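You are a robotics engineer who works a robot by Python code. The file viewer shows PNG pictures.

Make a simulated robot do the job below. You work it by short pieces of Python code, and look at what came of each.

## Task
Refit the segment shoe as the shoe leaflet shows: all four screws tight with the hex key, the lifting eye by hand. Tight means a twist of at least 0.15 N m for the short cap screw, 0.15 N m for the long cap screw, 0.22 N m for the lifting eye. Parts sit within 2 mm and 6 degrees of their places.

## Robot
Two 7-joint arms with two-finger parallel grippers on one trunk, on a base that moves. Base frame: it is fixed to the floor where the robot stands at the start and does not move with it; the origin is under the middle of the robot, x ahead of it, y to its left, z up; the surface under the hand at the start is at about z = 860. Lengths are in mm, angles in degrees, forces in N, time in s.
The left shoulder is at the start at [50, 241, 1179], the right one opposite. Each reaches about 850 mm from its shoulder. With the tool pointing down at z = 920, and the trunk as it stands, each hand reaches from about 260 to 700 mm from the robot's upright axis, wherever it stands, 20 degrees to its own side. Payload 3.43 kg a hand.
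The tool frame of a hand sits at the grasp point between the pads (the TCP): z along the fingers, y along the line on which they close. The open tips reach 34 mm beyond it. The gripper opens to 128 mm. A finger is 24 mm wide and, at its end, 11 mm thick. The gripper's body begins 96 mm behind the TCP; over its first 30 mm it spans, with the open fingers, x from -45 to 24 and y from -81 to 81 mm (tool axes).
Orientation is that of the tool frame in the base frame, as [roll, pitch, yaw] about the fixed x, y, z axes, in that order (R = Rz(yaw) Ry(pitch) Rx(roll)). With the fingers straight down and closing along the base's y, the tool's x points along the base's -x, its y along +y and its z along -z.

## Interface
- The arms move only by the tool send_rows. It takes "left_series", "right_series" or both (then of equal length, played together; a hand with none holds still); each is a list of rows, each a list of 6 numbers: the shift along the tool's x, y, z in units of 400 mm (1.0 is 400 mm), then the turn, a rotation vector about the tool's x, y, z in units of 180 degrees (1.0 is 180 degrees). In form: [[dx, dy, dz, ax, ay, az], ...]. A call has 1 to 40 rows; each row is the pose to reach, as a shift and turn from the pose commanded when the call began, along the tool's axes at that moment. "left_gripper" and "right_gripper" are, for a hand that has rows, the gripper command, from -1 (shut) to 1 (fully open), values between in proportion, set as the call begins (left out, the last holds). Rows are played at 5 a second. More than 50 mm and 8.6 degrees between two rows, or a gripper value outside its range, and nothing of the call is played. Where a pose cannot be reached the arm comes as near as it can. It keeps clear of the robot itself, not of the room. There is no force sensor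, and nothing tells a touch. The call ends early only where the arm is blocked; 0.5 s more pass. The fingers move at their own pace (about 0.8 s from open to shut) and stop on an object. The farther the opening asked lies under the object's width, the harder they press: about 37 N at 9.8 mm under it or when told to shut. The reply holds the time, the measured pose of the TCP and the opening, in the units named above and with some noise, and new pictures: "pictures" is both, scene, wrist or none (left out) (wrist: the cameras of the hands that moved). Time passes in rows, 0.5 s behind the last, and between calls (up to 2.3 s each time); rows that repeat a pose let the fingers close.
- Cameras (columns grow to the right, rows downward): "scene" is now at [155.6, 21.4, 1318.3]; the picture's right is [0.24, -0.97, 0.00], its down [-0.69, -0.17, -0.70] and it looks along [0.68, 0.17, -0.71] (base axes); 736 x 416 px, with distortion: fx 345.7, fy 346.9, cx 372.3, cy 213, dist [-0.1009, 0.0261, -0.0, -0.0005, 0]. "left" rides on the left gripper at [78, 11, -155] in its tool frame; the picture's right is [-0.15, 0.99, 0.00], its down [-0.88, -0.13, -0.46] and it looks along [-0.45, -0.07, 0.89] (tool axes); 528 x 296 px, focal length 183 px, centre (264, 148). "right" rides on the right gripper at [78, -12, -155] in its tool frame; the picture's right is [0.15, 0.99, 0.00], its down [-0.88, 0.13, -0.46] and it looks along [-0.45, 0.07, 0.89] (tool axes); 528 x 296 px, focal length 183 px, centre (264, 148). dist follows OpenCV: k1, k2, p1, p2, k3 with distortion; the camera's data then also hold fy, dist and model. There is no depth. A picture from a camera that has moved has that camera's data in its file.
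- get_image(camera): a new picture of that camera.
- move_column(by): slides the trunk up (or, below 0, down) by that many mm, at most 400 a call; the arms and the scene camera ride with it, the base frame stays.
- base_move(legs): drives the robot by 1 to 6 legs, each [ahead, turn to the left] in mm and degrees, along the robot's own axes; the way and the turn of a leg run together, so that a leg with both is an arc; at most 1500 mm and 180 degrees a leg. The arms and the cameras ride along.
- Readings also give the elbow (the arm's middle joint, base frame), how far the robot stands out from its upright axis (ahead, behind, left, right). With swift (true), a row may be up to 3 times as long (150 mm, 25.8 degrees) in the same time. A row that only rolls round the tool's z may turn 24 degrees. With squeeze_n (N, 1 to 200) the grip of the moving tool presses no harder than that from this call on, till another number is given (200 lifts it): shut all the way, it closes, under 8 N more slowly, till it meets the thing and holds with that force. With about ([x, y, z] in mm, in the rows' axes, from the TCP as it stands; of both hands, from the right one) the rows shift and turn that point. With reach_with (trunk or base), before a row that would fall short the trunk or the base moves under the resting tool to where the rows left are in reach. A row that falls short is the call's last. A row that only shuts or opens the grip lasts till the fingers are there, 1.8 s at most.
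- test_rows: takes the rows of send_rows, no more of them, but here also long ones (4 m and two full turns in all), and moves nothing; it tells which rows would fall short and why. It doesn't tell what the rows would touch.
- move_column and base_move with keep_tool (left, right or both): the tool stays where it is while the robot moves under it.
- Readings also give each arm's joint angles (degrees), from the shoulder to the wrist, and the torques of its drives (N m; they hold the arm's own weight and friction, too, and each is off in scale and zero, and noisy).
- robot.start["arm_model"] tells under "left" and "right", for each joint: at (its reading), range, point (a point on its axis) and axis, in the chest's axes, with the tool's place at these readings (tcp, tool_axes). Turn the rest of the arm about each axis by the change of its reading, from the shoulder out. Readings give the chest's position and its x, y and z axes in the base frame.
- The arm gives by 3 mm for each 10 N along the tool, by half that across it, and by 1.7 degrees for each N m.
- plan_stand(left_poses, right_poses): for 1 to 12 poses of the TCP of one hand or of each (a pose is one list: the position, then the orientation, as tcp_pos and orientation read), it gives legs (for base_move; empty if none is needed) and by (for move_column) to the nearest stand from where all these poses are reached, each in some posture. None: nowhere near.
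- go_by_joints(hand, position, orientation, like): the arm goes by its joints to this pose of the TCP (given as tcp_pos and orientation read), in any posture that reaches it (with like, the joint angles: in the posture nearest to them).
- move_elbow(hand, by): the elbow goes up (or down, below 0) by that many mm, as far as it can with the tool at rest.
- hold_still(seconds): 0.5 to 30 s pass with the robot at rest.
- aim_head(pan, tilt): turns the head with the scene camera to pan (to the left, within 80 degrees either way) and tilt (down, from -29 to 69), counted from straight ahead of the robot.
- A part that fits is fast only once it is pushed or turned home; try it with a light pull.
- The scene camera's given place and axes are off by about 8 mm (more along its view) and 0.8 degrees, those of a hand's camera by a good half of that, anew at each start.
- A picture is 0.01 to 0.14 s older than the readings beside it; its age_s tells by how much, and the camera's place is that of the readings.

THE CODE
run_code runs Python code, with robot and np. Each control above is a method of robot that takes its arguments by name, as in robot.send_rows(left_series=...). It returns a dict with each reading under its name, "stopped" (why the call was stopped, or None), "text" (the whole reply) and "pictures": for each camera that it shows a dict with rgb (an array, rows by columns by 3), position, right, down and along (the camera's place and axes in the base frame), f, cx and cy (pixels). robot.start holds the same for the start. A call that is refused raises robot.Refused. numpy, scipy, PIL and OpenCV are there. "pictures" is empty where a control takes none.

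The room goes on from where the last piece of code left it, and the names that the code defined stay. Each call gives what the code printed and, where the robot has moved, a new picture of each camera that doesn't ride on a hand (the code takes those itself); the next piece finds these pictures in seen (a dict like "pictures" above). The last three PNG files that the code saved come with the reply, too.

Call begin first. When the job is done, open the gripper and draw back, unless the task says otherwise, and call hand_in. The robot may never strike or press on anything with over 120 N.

Request:
begin()

```text
The code runs in /workdir/runs/start0.
t: 0.0
left_tcp_pos: [370.1, 237.4, 1157.4]
left_orientation: [180.0, 0.0, 179.9]
left_opening: 128.4
left_joint angles: [-22.5, 136.5, 46.3, 109.1, 134.2, -88.1, 46.2]
left_joint torques: [7.65, 4.08, 3.72, -3.95, -0.09, 0.07, 0.16]
left_elbow: [151.7, 445.6, 1390.6]
right_tcp_pos: [406.3, -170.8, 1174.6]
right_orientation: [180.0, -0.1, -179.9]
right_opening: 128.4
right_joint angles: [110.6, 37.2, -73.5, 98.1, -67.7, 115.2, -111.6]
right_joint torques: [10.8, -0.47, 5.77, -1.34, 0.13, -0.06, -0.09]
right_elbow: [288.0, -412.5, 1274.7]
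trunk travel left (down, up): [-350.0, 51.0]
robot x, y, heading: [-2.7, 1.2, -0.1]
stands out: [451.0, 280.0, 518.0, 482.0]
chest position: [0.6, -0.8, 1178.9]
chest axes: [[1.0, 0.0, 0.0], [0.0, 1.0, 0.0], [0.0, 0.0, 1.0]]
head pan, tilt: [14.0, 45.5]
at 0 s; pictures: scene
```

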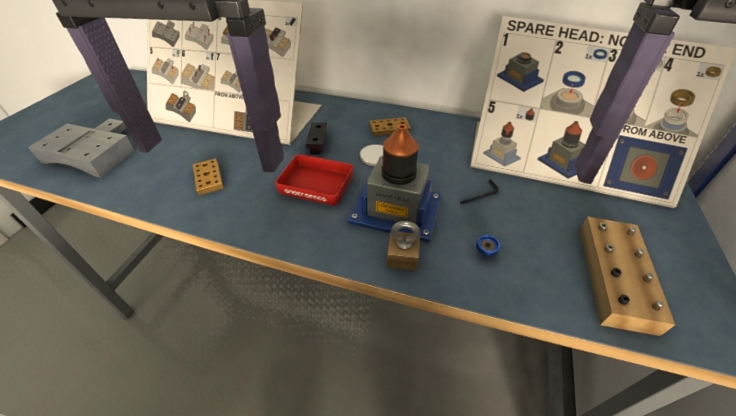

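```python
import json, time
from PIL import Image
print({k:v for k,v in robot.start.items() if k not in('pictures','text')})
def save(p,name,scale=1):
    im=Image.fromarray(np.asarray(p['rgb']).astype('uint8'))
    if scale!=1: im=im.resize((int(im.width*scale),int(im.height*scale)),Image.LANCZOS)
    im.save(name)
for c in ['scene','left','right']:
    r=robot.get_image(camera=c)
    p=r['pictures'][c]
    print({k:v for k,v in p.items() if k!='rgb'})
    save(p,c+'.png',2)
```

```text
{'stopped': None, 't': 0.0, 'left_tcp_pos': [370.1, 237.4, 1157.4], 'left_orientation': [180.0, 0.0, 179.9], 'left_opening': 128.4, 'left_joint angles': [-22.5, 136.5, 46.3, 109.1, 134.2, -88.1, 46.2], 'left_joint torques': [7.65, 4.08, 3.72, -3.95, -0.09, 0.07, 0.16], 'left_elbow': [151.7, 445.6, 1390.6], 'right_tcp_pos': [406.3, -170.8, 1174.6], 'right_orientation': [180.0, -0.1, -179.9], 'right_opening': 128.4, 'right_joint angles': [110.6, 37.2, -73.5, 98.1, -67.7, 115.2, -111.6], 'right_joint torques': [10.8, -0.47, 5.77, -1.34, 0.13, -0.06, -0.09], 'right_elbow': [288.0, -412.5, 1274.7], 'trunk travel left (down, up)': [-350.0, 51.0], 'robot x, y, heading': [-2.7, 1.2, -0.1], 'stands out': [451.0, 280.0, 518.0, 482.0], 'chest position': [0.6, -0.8, 1178.9], 'chest axes': [[1.0, 0.0, 0.0], [0.0, 1.0, 0.0], [0.0, 0.0, 1.0]], 'head pan, tilt': [14.0, 45.5], 'arm_model': {'left': {'at': [-22.48, 136.46, 46.33, 109.09, 134.23, -88.08, 46.15], 'range': [[-66.0, 170.0], [-23.0, 147.0], [-147.0, 147.0], [2.0, 144.0], [-164.0, 164.0], [-115.0, 115.0], [-172.0, 172.0]], 'point': [[50.0, 176.8, 0.0], [50.0, 241.2, 0.0], [75.8, 305.2, 62.3], [152.5, 444.2, 211.6], [229.6, 384.6, 222.3], [370.9, 237.6, 215.5], [370.9, 237.6, 160.5]], 'axis': [[0.0, -1.0, 0.0], [0.924, 0.0, -0.3824], [-0.2772,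 -0.6889, -0.6698], [0.4864, 0.5006, -0.7161], [-0.6924, 0.7207, 0.0335], [-0.7211, -0.6928, 0.0], [0.0, 0.0001, 1.0]], 'slides': [False, False, False, False, False, False, False], 'tcp': [370.9, 237.6, -20.5], 'tool_axes': [[-1.0, -0.0001, 0.0], [-0.0001, 1.0, -0.0001], [0.0, -0.0001, -1.0]]}, 'right': {'at': [110.6, 37.23, -73.53, 98.13, -67.68, 115.16, -111.61], 'range': [[-66.0, 170.0], [-23.0, 147.0], [-147.0, 147.0], [2.0, 144.0], [-164.0, 164.0], [-115.0, 115.0], [-172.0, 172.0]], 'point': [[50.0, -176.7, 0.0], [50.0, -241.1, 0.0], [119.3, -297.4, 26.0], [289.9, -413.4, 96.2], [337.9, -342.5, 143.9], [406.0, -170.8, 230.6], [406.0, -170.8, 175.6]], 'axis': [[0.0, -1.0, 0.0], [0.3518, 0.0, -0.9361], [0.7454, -0.605, 0.2801], [-0.4979, -0.2258, 0.8373], [0.3334, 0.8415, 0.4252], [-0.9297, 0.3684, 0.0], [0.0, 0.0, -1.0]], 'slides': [False, False, False, False, False, False, False], 'tcp': [406.0, -170.8, -5.4], 'tool_axes': [[-1.0, 0.0, 0.0], [0.0, 1.0, 0.0], [0.0, 0.0, -1.0]]}}}
{'position': array([ 155.6,   21.4, 1318.3]), 'right': array([ 0.2424, -0.9702,  0.    ]), 'down': array([-0.6923, -0.173 , -0.7006]), 'along': array([ 0.6797,  0.1698, -0.7136]), 'f': 345.7, 'cx': 372.3, 'cy': 213.0, 'fy': 346.9, 'dist': array([-0.1009,  0.0261, -0.    , -0.0005,  0.    ]), 'model': 'radial', 'age_s': 0.053}
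{'position': array([ 292.9,  248.8, 1312.9]), 'right': array([ 1.459e-01,  9.893e-01, -2.000e-04]), 'down': array([ 0.8812, -0.1299,  0.4545]), 'along': array([ 0.4496, -0.0664, -0.8908]), 'f': 183.1, 'cx': 264.0, 'cy': 148.0, 'age_s': 0.039}
{'position': array([ 328.4, -181.9, 1327. ]), 'right': array([-1.465e-01,  9.892e-01, -2.000e-04]), 'down': array([0.8809, 0.1305, 0.4548]), 'along': array([ 0.4499,  0.0665, -0.8906]), 'f': 183.1, 'cx': 264.0, 'cy': 148.0, 'age_s': 0.044}
at 0 s; pictures: scene.png, left.png, right.png
```

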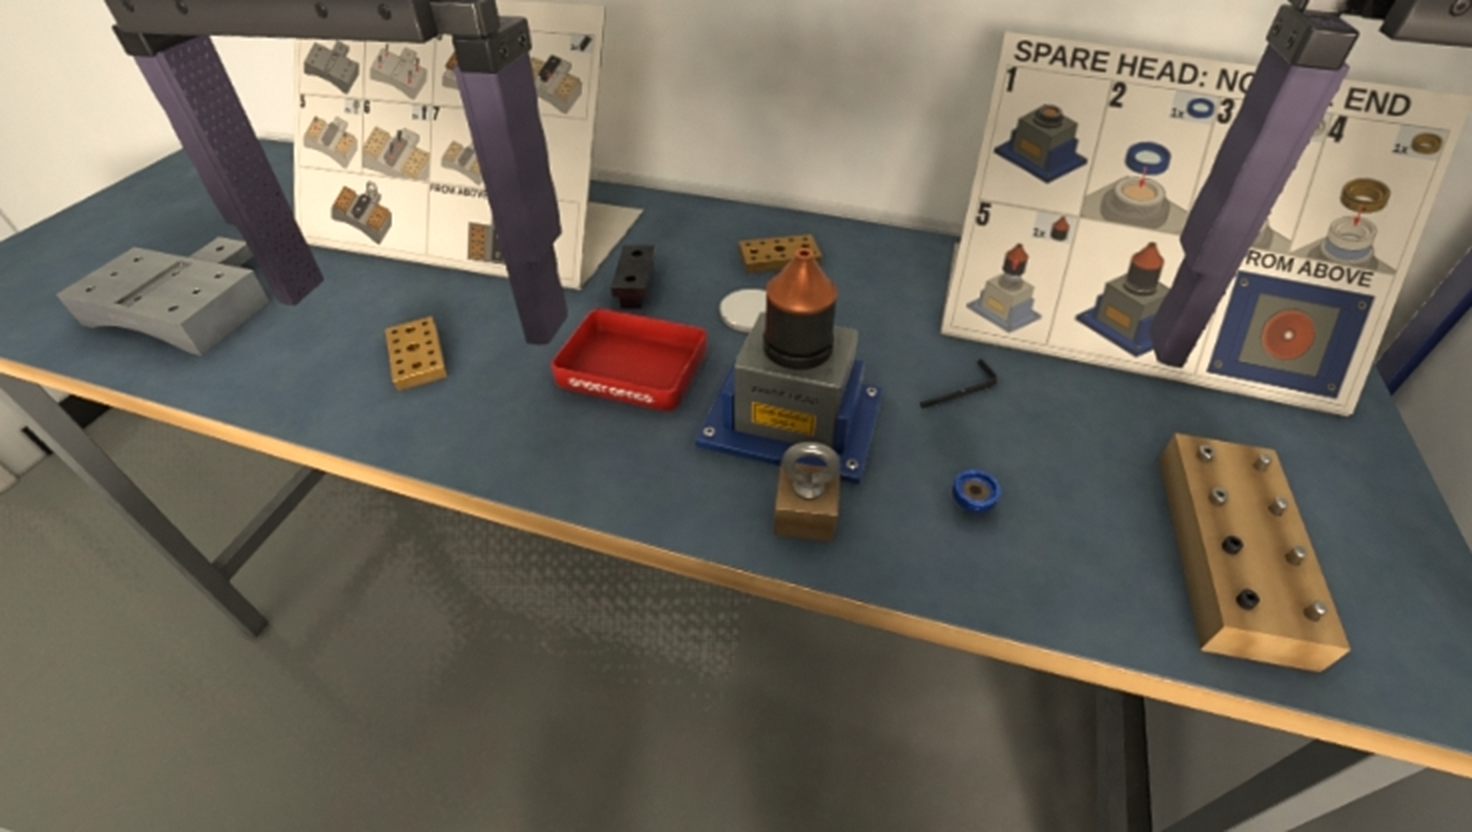

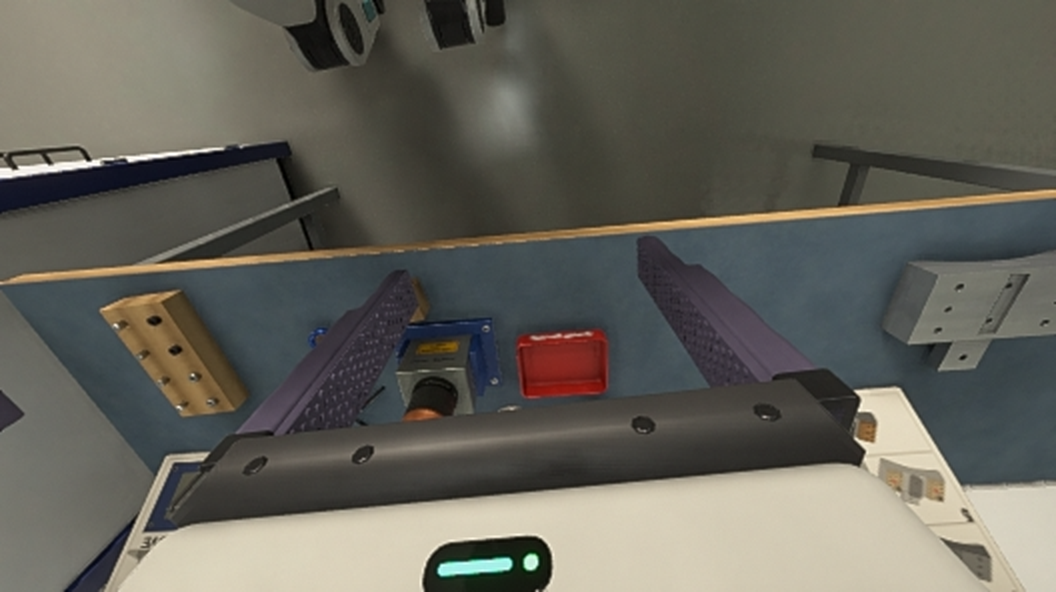

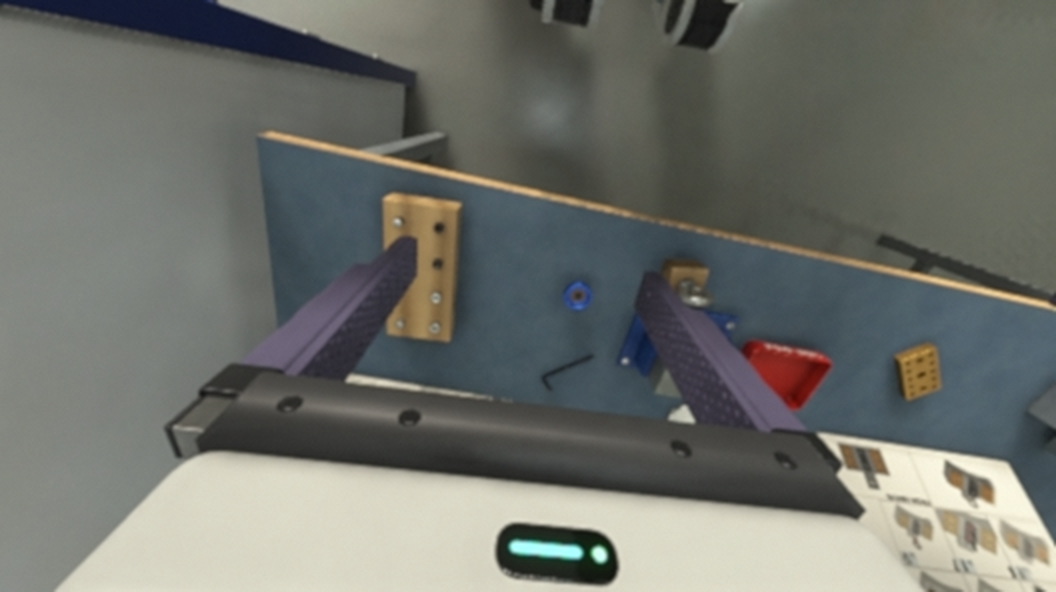

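```python
import cv2
from scipy.spatial.transform import Rotation as Rot
np.set_printoptions(precision=2,suppress=True,linewidth=160)
def Rm(o): return Rot.from_euler('xyz',o,degrees=True).as_matrix()
def eul(R): return Rot.from_matrix(R).as_euler('xyz',degrees=True)
def ray(p,u,v):
    fy=p.get('fy',p['f'])
    if 'dist' in p:
        K=np.array([[p['f'],0,p['cx']],[0,fy,p['cy']],[0,0,1]])
        x,y=cv2.undistortPoints(np.array([[[u,v]]],float),K,np.array(p['dist'],float))[0,0]
    else: x,y=(u-p['cx'])/p['f'],(v-p['cy'])/fy
    d=np.array(p['along'])+x*np.array(p['right'])+y*np.array(p['down'])
    return np.array(p['position'],float),d/np.linalg.norm(d)
def onz(p,u,v,z):
    o,d=ray(p,u,v); return o+d*(z-o[2])/d[2]
def proj(p,X):
    X=np.atleast_2d(np.array(X,float))-p['position']
    c=np.stack([X@p['right'],X@p['down'],X@p['along']],1)
    x=c[:,0]/c[:,2];y=c[:,1]/c[:,2]
    if 'dist' in p:
        k1,k2,p1,p2,k3=p['dist'];r2=x*x+y*y;s=1+k1*r2+k2*r2**2+k3*r2**3
        x,y=x*s+2*p1*x*y+p2*(r2+2*x*x),y*s+p1*(r2+2*y*y)+2*p2*x*y
    return np.stack([p['f']*x+p['cx'],p.get('fy',p['f'])*y+p['cy']],1).squeeze()
def tri(obs):
    A=np.zeros((3,3));b=np.zeros(3)
    for p,u,v in obs:
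        o,d=ray(p,u,v);M=np.eye(3)-np.outer(d,d);A+=M;b+=M@o
    X=np.linalg.solve(A,b)
    return X,[np.round(proj(p,X)-[u,v],1).tolist() for p,u,v in obs]
S0=robot.get_image(camera='scene')['pictures']['scene']
for n,(u,v,z) in dict(shoe=(82,143,890),plate1=(208,175,870),plate2=(390,125,870),key=(317,132,880),tray=(315,180,865),eye=(405,236,910),knob=(488,245,870),hexkey=(480,195,862),rack=(628,268,890),leafL=(147,122,860),leafR=(291,143,860),edge1=(0,180,860),edge2=(736,383,860),head=(400,128,1000),wall=(400,109,860)).items():
    print(n,onz(S0,u,v,z))
```

```text
shoe [621.4  843.64 890.  ]
plate1 [607.   488.05 870.  ]
plate2 [884.25 158.86 870.  ]
key [797.47 314.48 880.  ]
tray [650.08 265.09 865.  ]
eye [508.35  57.07 910.  ]
knob [556.8  -79.43 870.  ]
hexkey [689.73 -63.94 862.  ]
rack [ 543.82 -297.44  890.  ]
leafL [775.5 795.8 860. ]
leafR [768.27 370.87 860.  ]
edge1 [488.79 976.16 860.  ]
edge2 [ 401.44 -420.63  860.  ]
head [ 667.72  100.38 1000.  ]
wall [986.23 152.65 860.  ]
at 0 s; pictures: none, as the robot has not moved
```

```python
last={}
cmd={}
def upd(r):
    for k,v in r.items():
        if k not in('pictures','text'): last[k]=v
    if r.get('stopped'): print('STOPPED:',r['stopped'])
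    return r
def meas(h): return np.array(last[h+'_tcp_pos'],float),Rm(last[h+'_orientation'])
def sync(h=None):
    for k in ([h] if h else ['left','right']): cmd[k]=meas(k)
upd(robot.start); sync()
def head(pan,tilt):
    r=upd(robot.aim_head(pan=pan,tilt=tilt)); return r['pictures']['scene']
def pic(c):
    r=upd(robot.get_image(camera=c)); return r['pictures'][c]
a=head(55,35); save(a,'a.png',2)
b=head(0,69); save(b,'b.png',2)
c=head(75,60); save(c,'c.png',2)
print(robot.get_image(camera='left')['text'])
```

```text
taken
at 5 s; pictures: scene, a.png, b.png, c.png
```

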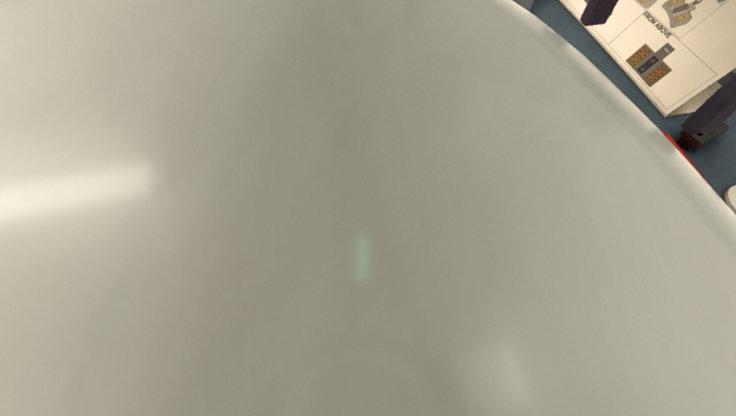

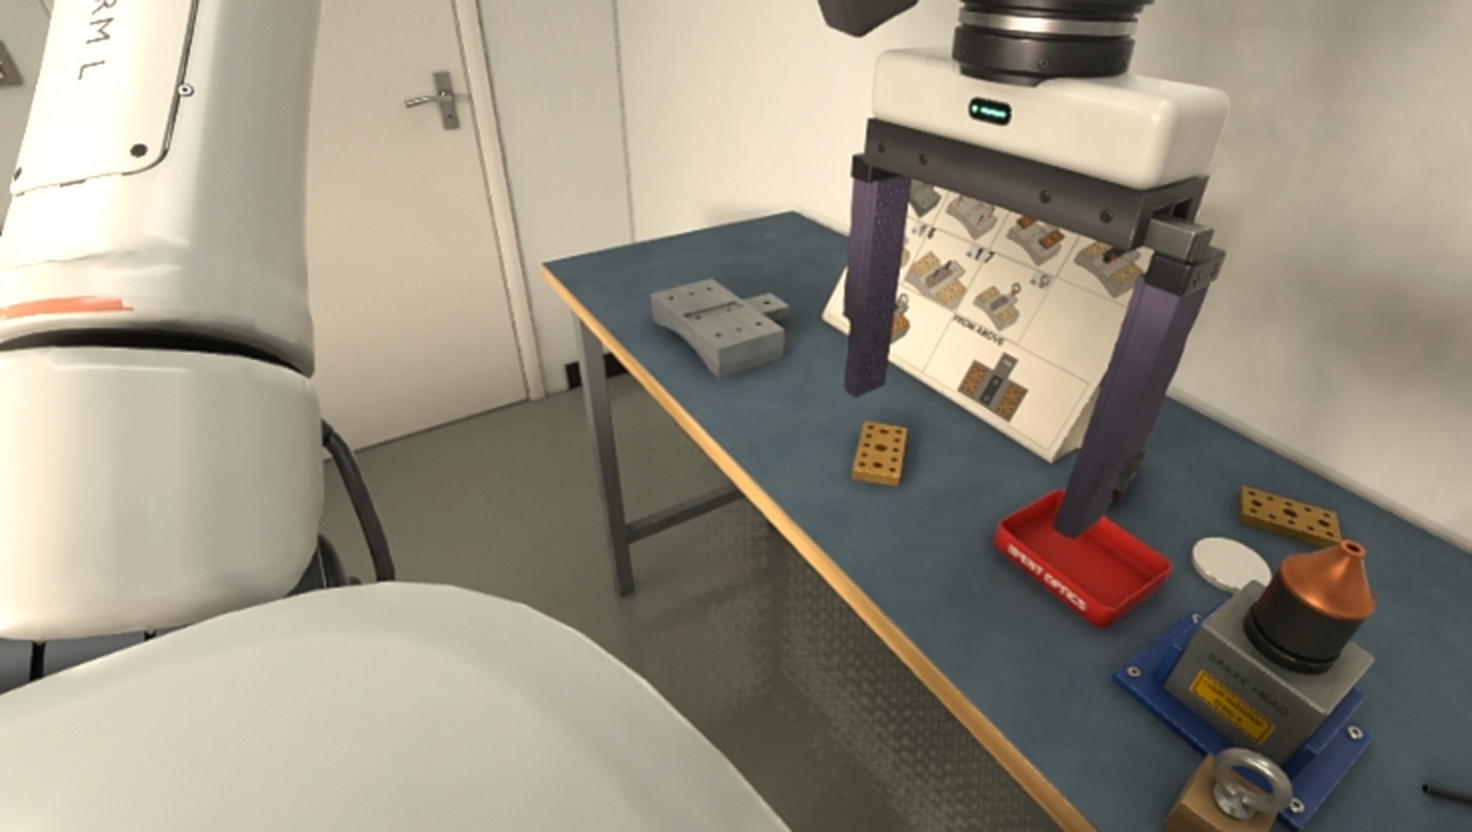

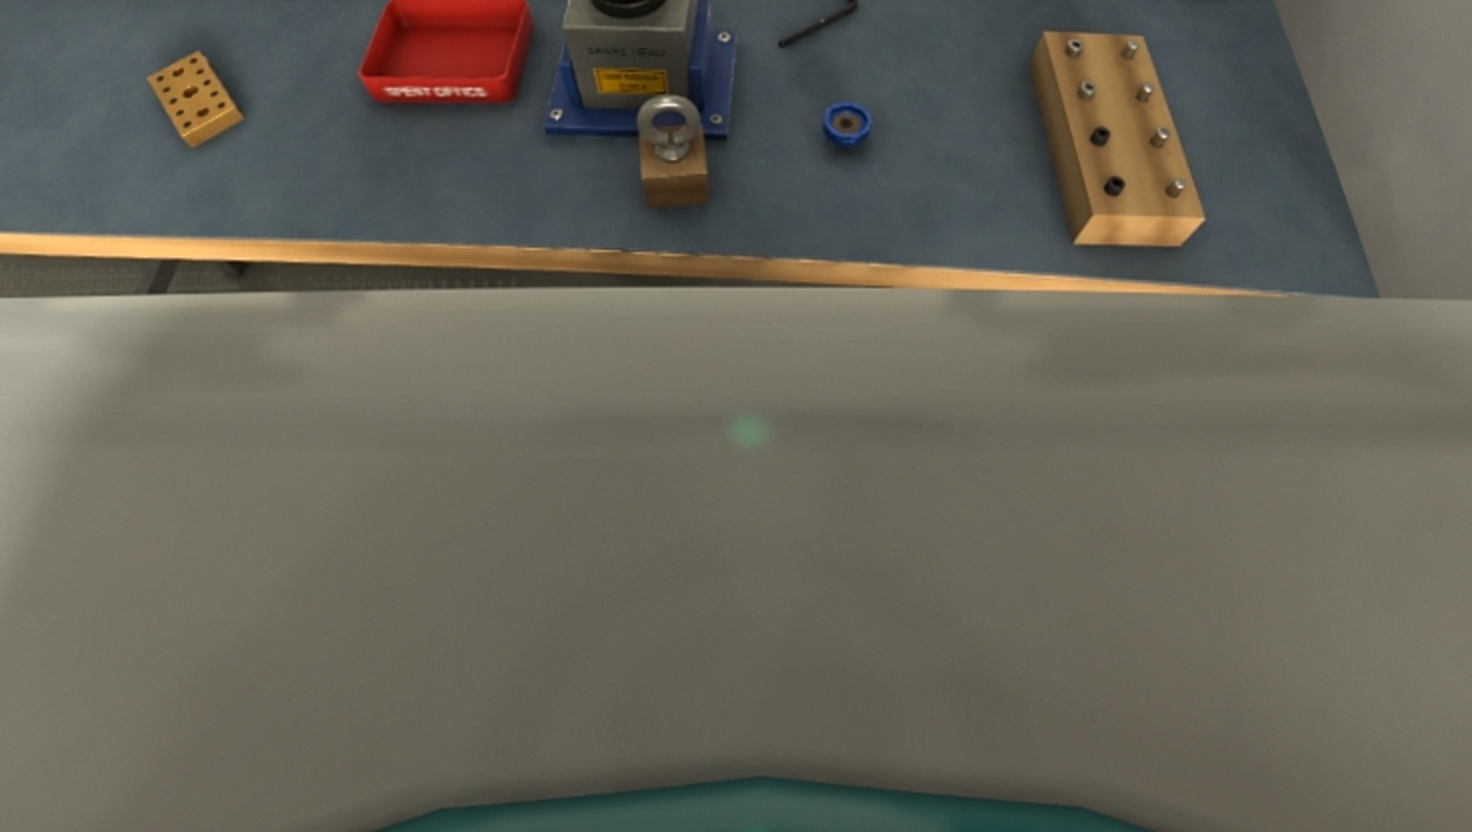

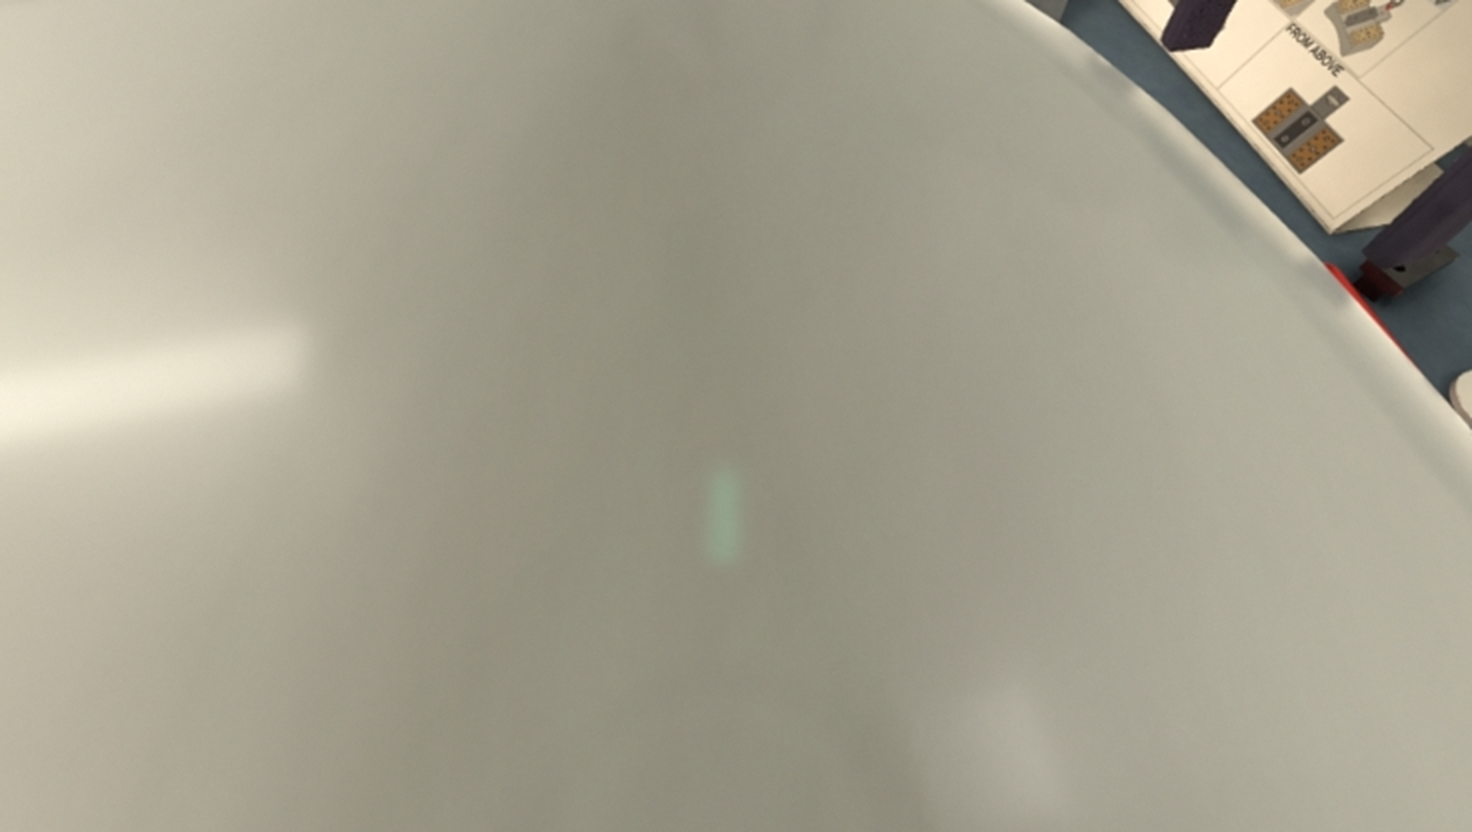

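```python
a=head(80,20); save(a,'a.png',1.5)
b=head(-70,25); save(b,'b.png',1.5)
c=head(-20,45); save(c,'c.png',2)
```

```text
at 11 s; pictures: scene, a.png, b.png, c.png
```

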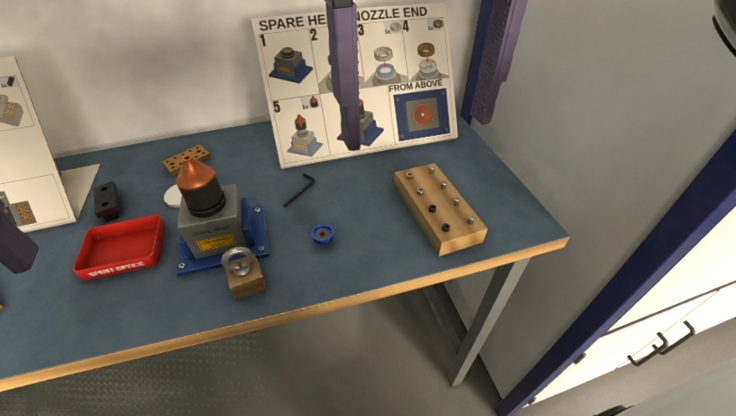

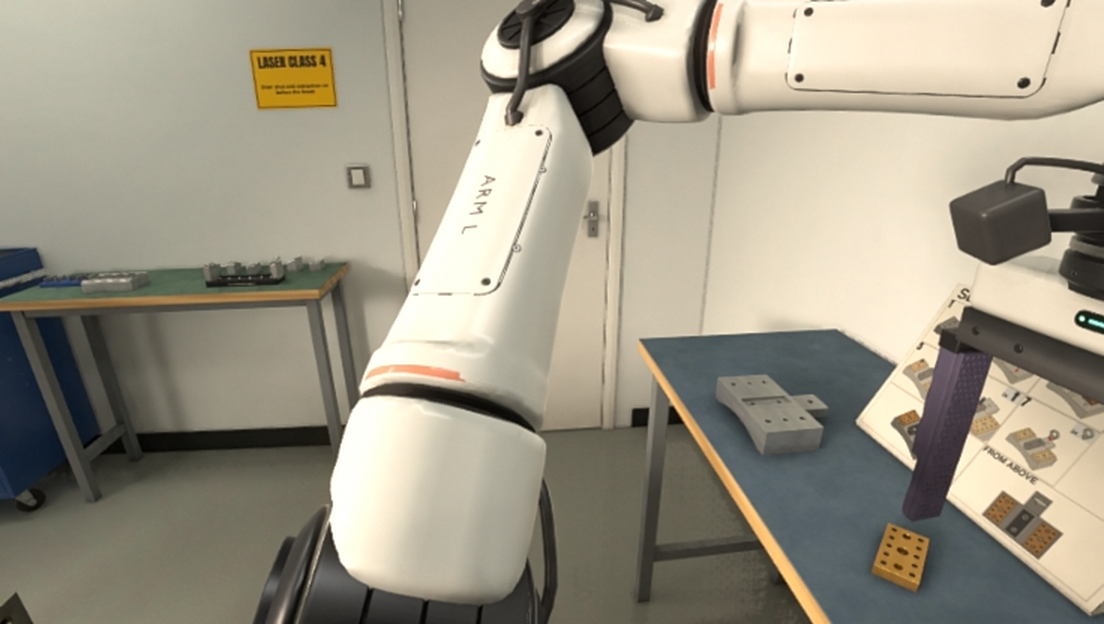

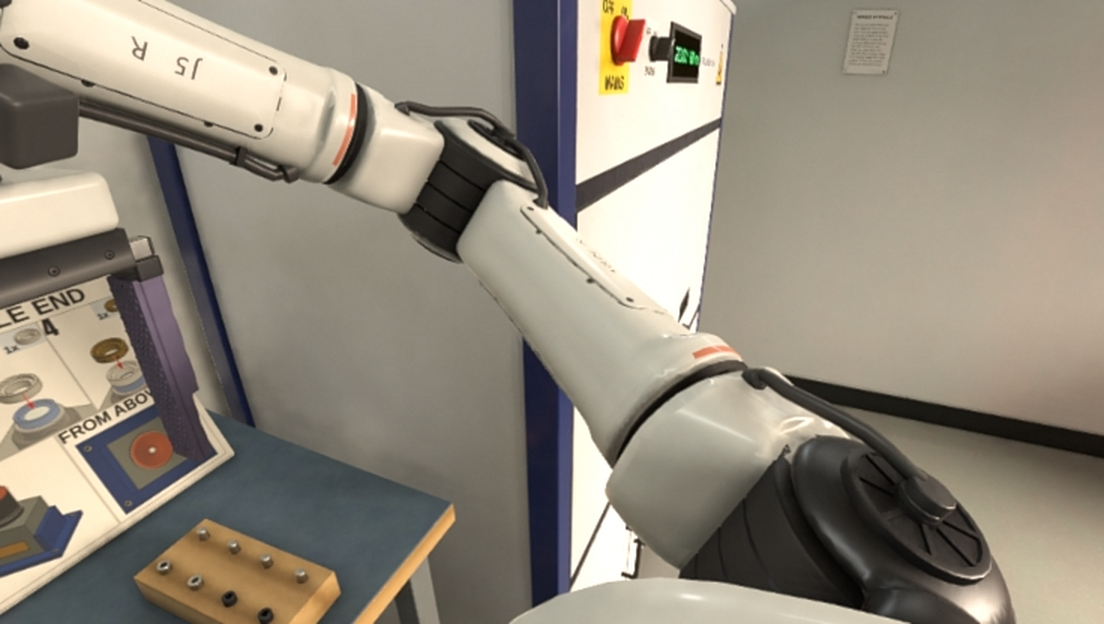

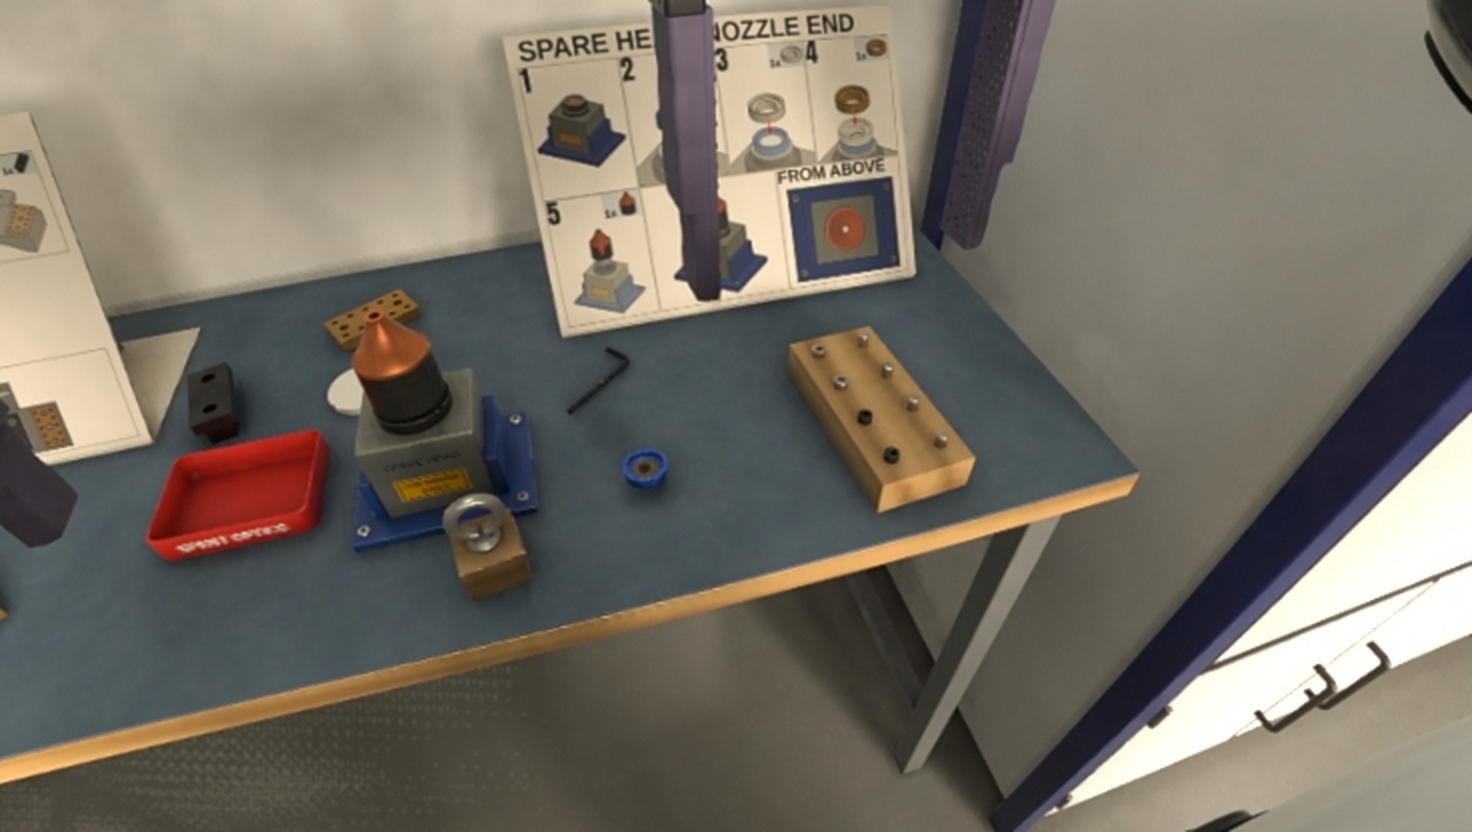

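```python
print('cab corner floor',onz(c,498,412,0),'leg',onz(c,455,386,0),'table corner',onz(c,568,237,860), 'back corner',onz(c,458,115,860))
print('table left corner',onz(a,640/1.5,339/1.5,860),'leg',onz(a,645/1.5,600/1.5,0),'backleft',onz(a,835/1.5,330/1.5,860))
print('other table', onz(a,90/1.5,500/1.5,0))
print(tri([(c,568,237),(b,453/1.5,504/1.5)]))
print(last)
```

```text
cab corner floor [ 312.06 -559.96    0.  ] leg [ 447.98 -460.5     0.  ] table corner [ 406.75 -499.44  860.  ] back corner [ 854.46 -528.15  860.  ]
table left corner [ 506.79 1275.94  860.  ] leg [ 559.07 1214.47    0.  ] backleft [1060.26 1241.11  860.  ]
other table [-1524.47  1994.01     0.  ]
(array([ 451.72, -583.37,  777.42]), [[0.0, 0.3], [-0.1, -0.2]])
{'stopped': None, 't': 10.8, 'left_tcp_pos': [370.1, 237.4, 1157.4], 'left_orientation': [180.0, 0.0, 179.9], 'left_opening': 128.4, 'left_joint angles': [-22.5, 136.5, 46.3, 109.1, 134.2, -88.1, 46.2], 'left_joint torques': [7.67, 4.11, 3.68, -3.92, -0.08, 0.09, 0.15], 'left_elbow': [151.0, 445.1, 1390.6], 'right_tcp_pos': [406.3, -170.8, 1174.6], 'right_orientation': [180.0, -0.1, -179.9], 'right_opening': 128.4, 'right_joint angles': [110.6, 37.2, -73.5, 98.1, -67.7, 115.2, -111.6], 'right_joint torques': [10.8, -0.32, 5.94, -1.31, 0.15, -0.15, -0.04], 'right_elbow': [288.0, -412.5, 1274.7], 'trunk travel left (down, up)': [-350.0, 51.0], 'robot x, y, heading': [-2.7, 1.2, -0.1], 'stands out': [451.0, 280.0, 518.0, 482.0], 'chest position': [0.6, -0.8, 1179.0], 'chest axes': [[1.0, 0.0, 0.0], [0.0, 1.0, 0.0], [0.0, 0.0, 1.0]], 'head pan, tilt': [-19.9, 45.0], 'arm_model': {'left': {'at': [-22.48, 136.46, 46.33, 109.09, 134.23, -88.08, 46.15], 'range': [[-66.0, 170.0], [-23.0, 147.0], [-147.0, 147.0], [2.0, 144.0], [-164.0, 164.0], [-115.0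, 115.0], [-172.0, 172.0]], 'point': [[50.0, 176.8, 0.0], [50.0, 241.2, 0.0], [75.8, 305.2, 62.3], [152.5, 444.2, 211.6], [229.6, 384.6, 222.3], [370.9, 237.6, 215.5], [370.9, 237.6, 160.5]], 'axis': [[0.0, -1.0, 0.0], [0.924, 0.0, -0.3824], [-0.2772, -0.6889, -0.6698], [0.4864, 0.5006, -0.7161], [-0.6924, 0.7207, 0.0335], [-0.7211, -0.6928, 0.0], [0.0, 0.0001, 1.0]], 'slides': [False, False, False, False, False, False, False], 'tcp': [370.9, 237.6, -20.5], 'tool_axes': [[-1.0, -0.0001, 0.0], [-0.0001, 1.0, -0.0001], [0.0, -0.0001, -1.0]]}, 'right': {'at': [110.6, 37.23, -73.53, 98.13, -67.68, 115.16, -111.61], 'range': [[-66.0, 170.0], [-23.0, 147.0], [-147.0, 147.0], [2.0, 144.0], [-164.0, 164.0], [-115.0, 115.0], [-172.0, 172.0]], 'point': [[50.0, -176.7, 0.0], [50.0, -241.1, 0.0], [119.3, -297.4, 26.0], [289.9, -413.4, 96.2], [337.9, -342.5, 143.9], [406.0, -170.8, 230.6], [406.0, -170.8, 175.6]], 'axis': [[0.0, -1.0, 0.0], [0.3518, 0.0, -0.9361], [0.7454, -0.605, 0.2801], [-0.4979, -0.2258, 0.8373], [0.3334, 0.8415, 0.4252], [-0.9297, 0.3684, 0.0], [0.0, 0.0, -1.0]], 'slides': [False, False, False, False, False, False, False], 'tcp': [406.0, -170.8, -5.4], 'tool_axes': [[-1.0, 0.0, 0.0], [0.0, 1.0, 0.0], [0.0, 0.0, -1.0]]}}}
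at 11 s; pictures: none, as the robot has not moved
```

```python
def base(legs,**k):
    r=upd(robot.base_move(legs=legs,**k)); sync()
    print('base',last['robot x, y, heading'],'t',last['t'])
    return r
head(0,40)
r=base([[0,86.5],[600,0],[0,-90]])
print(r['text'])
```

```text
base [41.9, 602.1, -4.1] t 22.8
t: 22.8
left_tcp_pos: [424.6, 811.7, 1157.8]
left_orientation: [180.0, 0.0, 176.0]
left_opening: 128.4
left_joint angles: [-22.4, 136.5, 46.3, 109.2, 134.3, -88.0, 46.2]
left_joint torques: [8.25, 3.49, 3.61, -3.66, -0.15, 0.05, 0.19]
left_elbow: [220.8, 1032.2, 1391.4]
right_tcp_pos: [432.9, 402.3, 1173.3]
right_orientation: [179.8, 0.0, 176.1]
right_opening: 128.4
right_joint angles: [110.5, 37.2, -73.4, 98.1, -67.8, 115.2, -111.7]
right_joint torques: [10.77, -1.48, 6.14, -1.34, 0.09, -0.07, -0.07]
right_elbow: [299.9, 168.3, 1275.0]
trunk travel left (down, up): [-350.0, 51.0]
robot x, y, heading: [41.9, 602.1, -4.1]
stands out: [451.0, 280.0, 518.0, 482.0]
chest position: [39.5, 601.5, 1177.9]
chest axes: [[0.9976, -0.0692, 0.0], [0.0692, 0.9976, 0.0002], [0.0, -0.0002, 1.0]]
head pan, tilt: [0.1, 40.0]
at 23 s; pictures: scene
```

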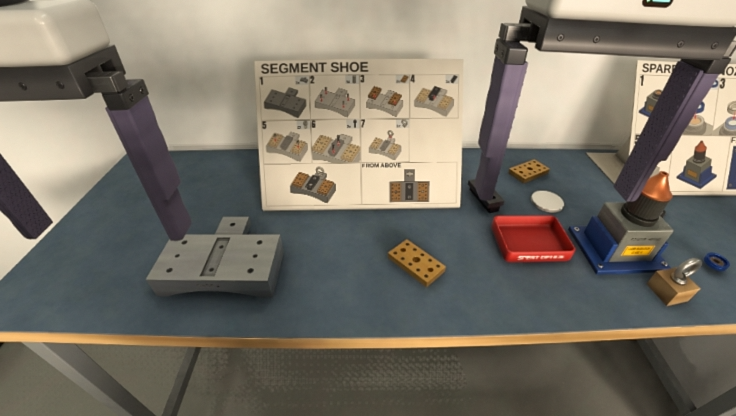

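```python
def column(by,**k):
    r=upd(robot.move_column(by=by,**k)); sync(); print('col',last['chest position'],last['trunk travel left (down, up)']); return r
def crop(p,x0,y0,x1,y1,s,name=None,rot=False):
    im=Image.fromarray(np.clip(np.asarray(p['rgb'] if isinstance(p,dict) else p),0,255).astype('uint8')).crop((x0,y0,x1,y1)).resize((int((x1-x0)*s),int((y1-y0)*s)),Image.BICUBIC)
    if rot: im=im.rotate(180)
    if name: im.save(name)
    return im
def avgpic(c,n=4):
    ps=[pic(c) for i in range(n)]
    p=dict(ps[-1]); p['rgb']=np.mean([q['rgb'].astype(float) for q in ps],0); return p
S1=avgpic('scene',4)
crop(S1,245,50,475,215,6,'a.png')
crop(S1,135,205,300,305,8,'b.png')
for n,(u,v,z) in dict(leafBL=(262,209,860),leafBR=(461,207,860)).items(): print(n,onz(S1,u,v,z))
print(last['t'])
```

```text
leafBL [786.29 788.29 860.  ]
leafBR [763.65 359.51 860.  ]
22.8
at 23 s; pictures: a.png, b.png
```

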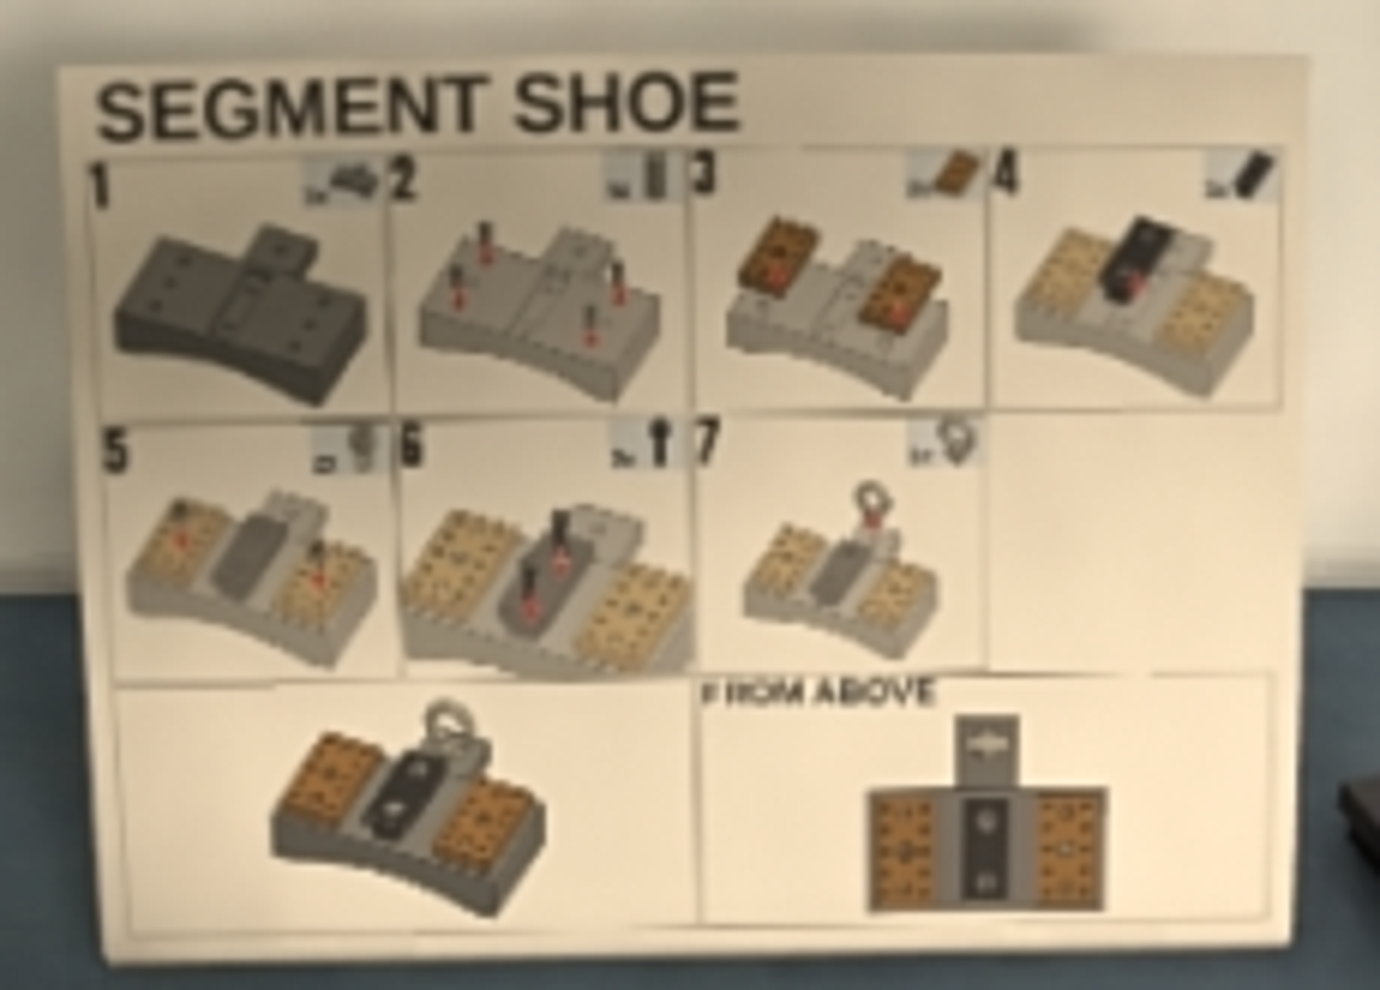

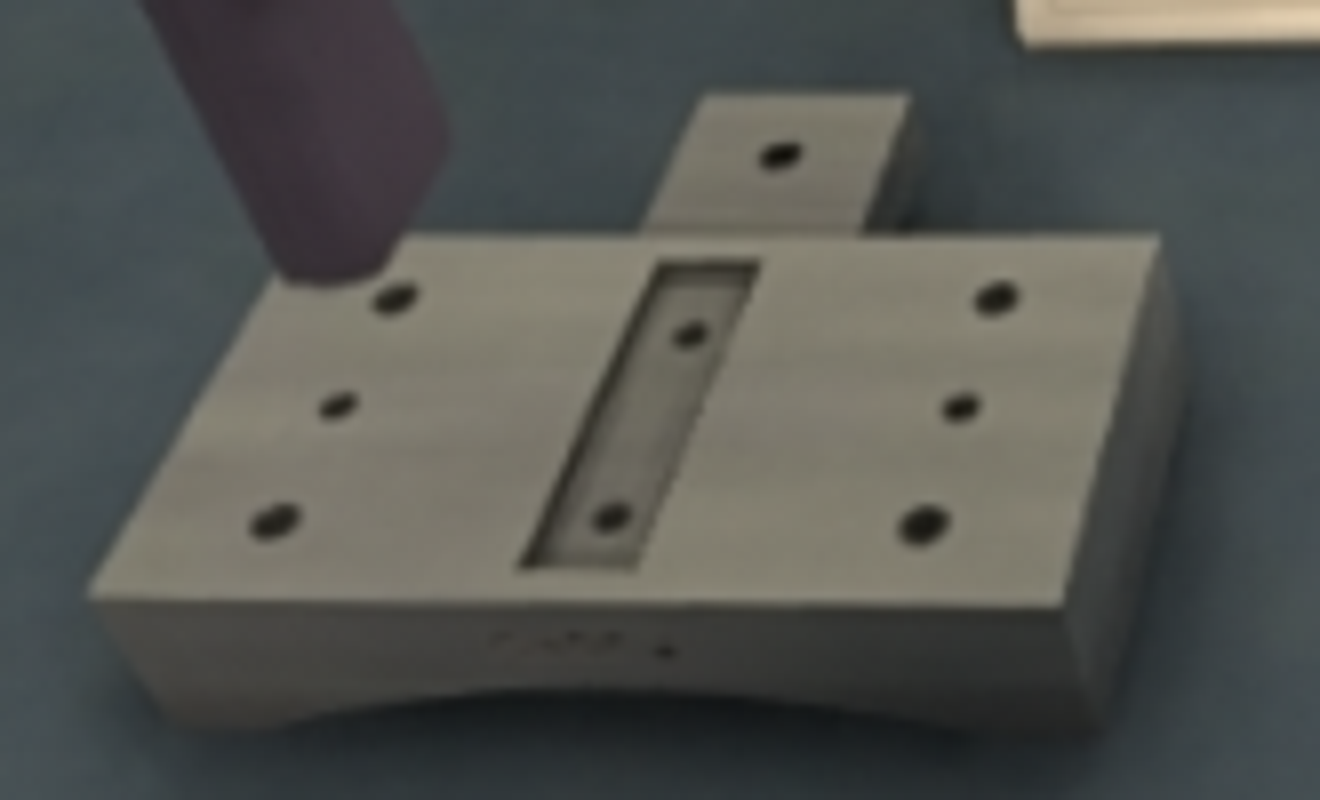

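```python
from scipy.spatial.transform import Slerp
def Rz(a): return Rot.from_euler('z',a,degrees=True).as_matrix()
def Ry(a): return Rot.from_euler('y',a,degrees=True).as_matrix()
def Rx(a): return Rot.from_euler('x',a,degrees=True).as_matrix()
RD=Rm([180,0,180])
def down(yaw,pitch=0):
    # yaw: heading of the hand (camera sits behind it); pitch>0: fingers lean forward
    return Rz(yaw)@Ry(-pitch)@RD
def interp(p0,R0,p1,R1,step,astep,n=None):
    rv=Rot.from_matrix(R0.T@R1).as_rotvec(); ang=np.degrees(np.linalg.norm(rv))
    if n is None: n=max(1,int(np.ceil(max(np.linalg.norm(p1-p0)/step,ang/astep)-1e-6)))
    return [(p0+(p1-p0)*k/n,R0@Rot.from_rotvec(rv*k/n).as_matrix()) for k in range(1,n+1)]
def torows(p0,R0,poses):
    return [list(map(float,np.r_[R0.T@(p-p0)/400,Rot.from_matrix(R0.T@R).as_rotvec()/np.pi])) for p,R in poses]
def gval(w): return float(np.clip(w/64-1,-1,1))
def play(h,poses,w=None,**k):
    r=None
    i=0
    while i<len(poses):
        p0,R0=cmd[h]; ch=[]
        for q in poses[i:i+40]:
            if ch and np.degrees(np.linalg.norm(Rot.from_matrix(R0.T@q[1]).as_rotvec()))>170: break
            ch.append(q)
        i+=len(ch)
        a={h+'_series':torows(p0,R0,ch)}
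        if w is not None: a[h+'_gripper']=gval(w); w=None
        r=upd(robot.send_rows(**a,**k))
        cmd[h]=(ch[-1][0].copy(),ch[-1][1].copy())
        if r.get('stopped') or 'short' in r['text']:
            print(r['text'][:600]); sync(h); raise RuntimeError('move ended early')
    return r
def mv(h,p=None,R=None,w=None,step=30,astep=7,hold=0,d=None,**k):
    p0,R0=cmd[h]
    p=p0.copy() if p is None else np.array(p,float)
    if d is not None: p=p+np.array(d,float)
    R=R0 if R is None else R
    poses=interp(p0,R0,p,R,step,astep)+[(p,R)]*hold
    return play(h,poses,w,**k)
def err(h):
    p,R=meas(h); return np.r_[p-cmd[h][0],np.degrees(Rot.from_matrix(R@cmd[h][1].T).as_rotvec())]
def st(h): print(h,'pos',meas(h)[0],'ori',last[h+'_orientation'],'open',last[h+'_opening'],'err',err(h),'q',last[h+'_joint angles'],'t',last['t'])
def test(h,way):
    p0,R0=cmd[h]
    r=robot.test_rows(**{h+'_series':torows(p0,R0,[(np.array(p,float),R) for p,R in way])}); print(r['text']); return r
print(tri([(S1,459,59),(S0,302,3)]))
test('left',[([520,600,1080],down(-4,40))])
```

```text
(array([ 911.63,  364.95, 1125.73]), [[-0.0, 0.3], [0.0, -0.3]])
left hand would fall short: row 1 (row 1: joint 1, 2 at its end (1 is at the shoulder); short by 75.0 mm and 12.0 degrees; another posture of the arm reaches the last pose; with reach_with the robot looks for a place from which the rows are in reach)
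at 23 s; pictures: scene
```

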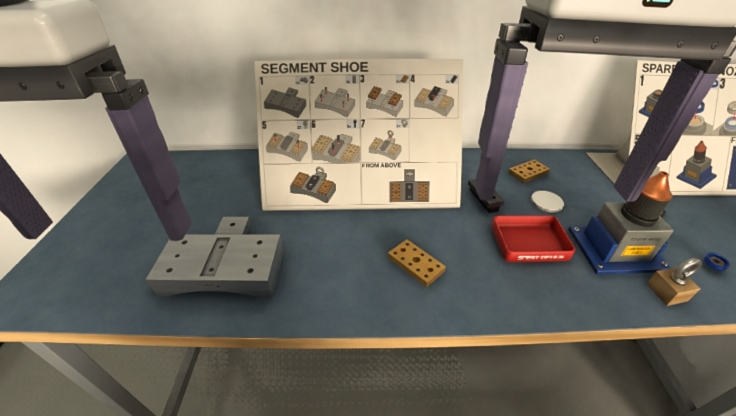

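```python
from scipy.optimize import least_squares
AM=robot.start['arm_model']
def fk(h,q,pts=False):
    m=AM[h];R=np.eye(3);t=np.zeros(3);P=[]
    for i in range(7):
        a=np.array(m['axis'][i]);a=a/np.linalg.norm(a);c=np.array(m['point'][i])
        P.append(R@c+t)
        Ri=Rot.from_rotvec(a*np.radians(q[i]-m['at'][i])).as_matrix()
        t=t+R@(c-Ri@c);R=R@Ri
    p=R@np.array(m['tcp'])+t; Rt=R@np.array(m['tool_axes']).T
    return (p,Rt,P) if pts else (p,Rt)
def chest(): return np.array(last['chest position'],float),np.array(last['chest axes'],float).T
def fkb(h,q=None):
    q=last[h+'_joint angles'] if q is None else q
    c,C=chest();p,R=fk(h,q);return c+C@p,C@R
def iks(h,p,R,n=30,ch=None,seed=0,q0=None):
    c,C=chest() if ch is None else ch
    pl=C.T@(np.array(p,float)-c);Rl=C.T@R
    rg=np.array(AM[h]['range']);mid=rg.mean(1);hw=(rg[:,1]-rg[:,0])/2
    rs=np.random.RandomState(seed);out=[]
    def f(q,wn):
        a,B=fk(h,q);return np.r_[a-pl,200*Rot.from_matrix(B@Rl.T).as_rotvec(),wn*((q-mid)/hw)**3]
    for i in range(n):
        s=mid+hw*rs.uniform(-.8,.8,7) if (q0 is None or i>0) else np.clip(q0,rg[:,0]+.1,rg[:,1]-.1)
        r=least_squares(f,s,bounds=(rg[:,0],rg[:,1]),args=(2.0,),max_nfev=60)
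        e=np.linalg.norm(r.fun[:6])
        if e<1.5 and not any(np.abs(r.x-o[1]).max()<8 for o in out):
            out.append((np.min(hw-np.abs(r.x-mid)),r.x,c+C@fk(h,r.x,True)[2][3]))
    return sorted(out,key=lambda o:-o[0])
for h in ['left','right']:
    print(fkb(h)[0],meas(h)[0]); print(fk(h,[0]*7,True))
t0=time.time()
for o in iks('left',[770,620,1070],down(-4,45),12): print(o)
print()
for o in iks('left',[600,830,960],down(-4,0),12): print(o)
print(time.time()-t0)
```

```text
[ 425.45  812.42 1157.37] [ 424.6  811.7 1157.8]
(array([  50.02,  241.36, -845.97]), array([[-1., -0., -0.],
       [-0.,  1., -0.],
       [ 0., -0., -1.]]), [array([ 50. , 176.8,   0. ]), array([ 50. , 241.2,   0. ]), array([ 50.01, 241.26, -92.97]), array([  69.99,  241.28, -309.98]), array([  50.02,  241.28, -405.96]), array([  50.03,  241.34, -609.97]), array([  50.03,  241.35, -664.97])])
[ 433.08  403.06 1172.49] [ 432.9  402.3 1173.3]
(array([  49.99, -241.09, -845.99]), array([[-1., -0.,  0.],
       [-0.,  1.,  0.],
       [-0.,  0., -1.]]), [array([  50. , -176.7,    0. ]), array([  50. , -241.1,    0. ]), array([  49.95, -241.15,  -93.  ]), array([  69.95, -241.16, -309.99]), array([  49.93, -241.19, -405.94]), array([  49.99, -241.11, -609.99]), array([  49.99, -241.1 , -664.99])])
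(np.float64(34.707967860391506), array([ 102.26,   11.71, -100.56,   62.56, -113.39,   61.5 , -120.09]), array([ 409.64,  861.4 , 1239.72]))
(np.float64(33.840048071554186), array([ 87.34,  10.84, -72.68,  62.57,  45.39, -74.07,  50.82]), array([ 416.05,  856.87, 1169.66]))
(np.float64(28.035607617473076), array([ 76.55,   5.04, -50.54,  62.57,  27.18, -81.52,  40.47]), array([ 410.75,  829.47, 1118.18]))

(np.float64(28.061193049005325), array([  98.21,   41.61,  -99.72,   79.56,  -83.18,   86.94, -142.79]), array([ 361.49, 1012.55, 1209.66]))
(np.float64(25.15337067884238), array([ 94.44,  41.95, -93.72,  79.58,  93.38, -89.85,  37.49]), array([ 362.02, 1013.77, 1195.6 ]))
(np.float64(2.0141714927373755), array([ -63.82,  144.99,   49.71,   79.6 ,  -63.36,   71.58, -147.46]), array([ 358.35,  986.85, 1282.28]))
(np.float64(0.0), array([122.01, -23.  , 142.22,  79.58,  49.78,  63.52, 147.22]), array([ 352.27,  711.47, 1318.29]))
2.8056886196136475
at 23 s; pictures: none, as the robot has not moved
```

```python
def gj(h,p,R,like=None):
    a=dict(hand=h,position=[float(x) for x in p],orientation=[float(x) for x in eul(R)])
    if like is not None: a['like']=[float(x) for x in like]
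    r=upd(robot.go_by_joints(**a)); cmd[h]=(np.array(p,float),R.copy()); st(h)
    if np.linalg.norm(err(h)[:3])>4: print(r['text'][:400]); sync(h)
    return r
sols=iks('left',[520,800,1120],down(-4,30),12)
for o in sols: print(o)
q=[o[1] for o in sols if o[1][0]>40 and o[1][4]>0][0]
gj('left',[520,800,1120],down(-4,30),q)
test('left',[([760,640,1080],down(-4,45))])
```

```text
(np.float64(22.255596572949486), array([ 118.85,   57.63,  -93.08,  121.74,  -92.64,   86.85, -115.82]), array([ 283.65, 1078.08, 1265.3 ]))
(np.float64(22.234974733807476), array([117.22,  57.66, -91.2 , 121.77,  86.87, -87.74,  64.15]), array([ 285.66, 1078.03, 1261.22]))
(np.float64(17.49005431532143), array([ -30.59,  129.51,   50.5 ,  121.77,  -82.02,   67.2 , -116.76]), array([ 239.05, 1059.25, 1351.58]))
left pos [ 519.5  799.6 1119.3] ori [179.9, 30.1, 176.0] open 128.4 err [-0.5  -0.4  -0.7   0.08 -0.11  0.05] q [112.4, 57.6, -86.1, 121.8, 85.1, -90.0, 64.0] t 27.6
every row is in reach
at 28 s; pictures: scene
```

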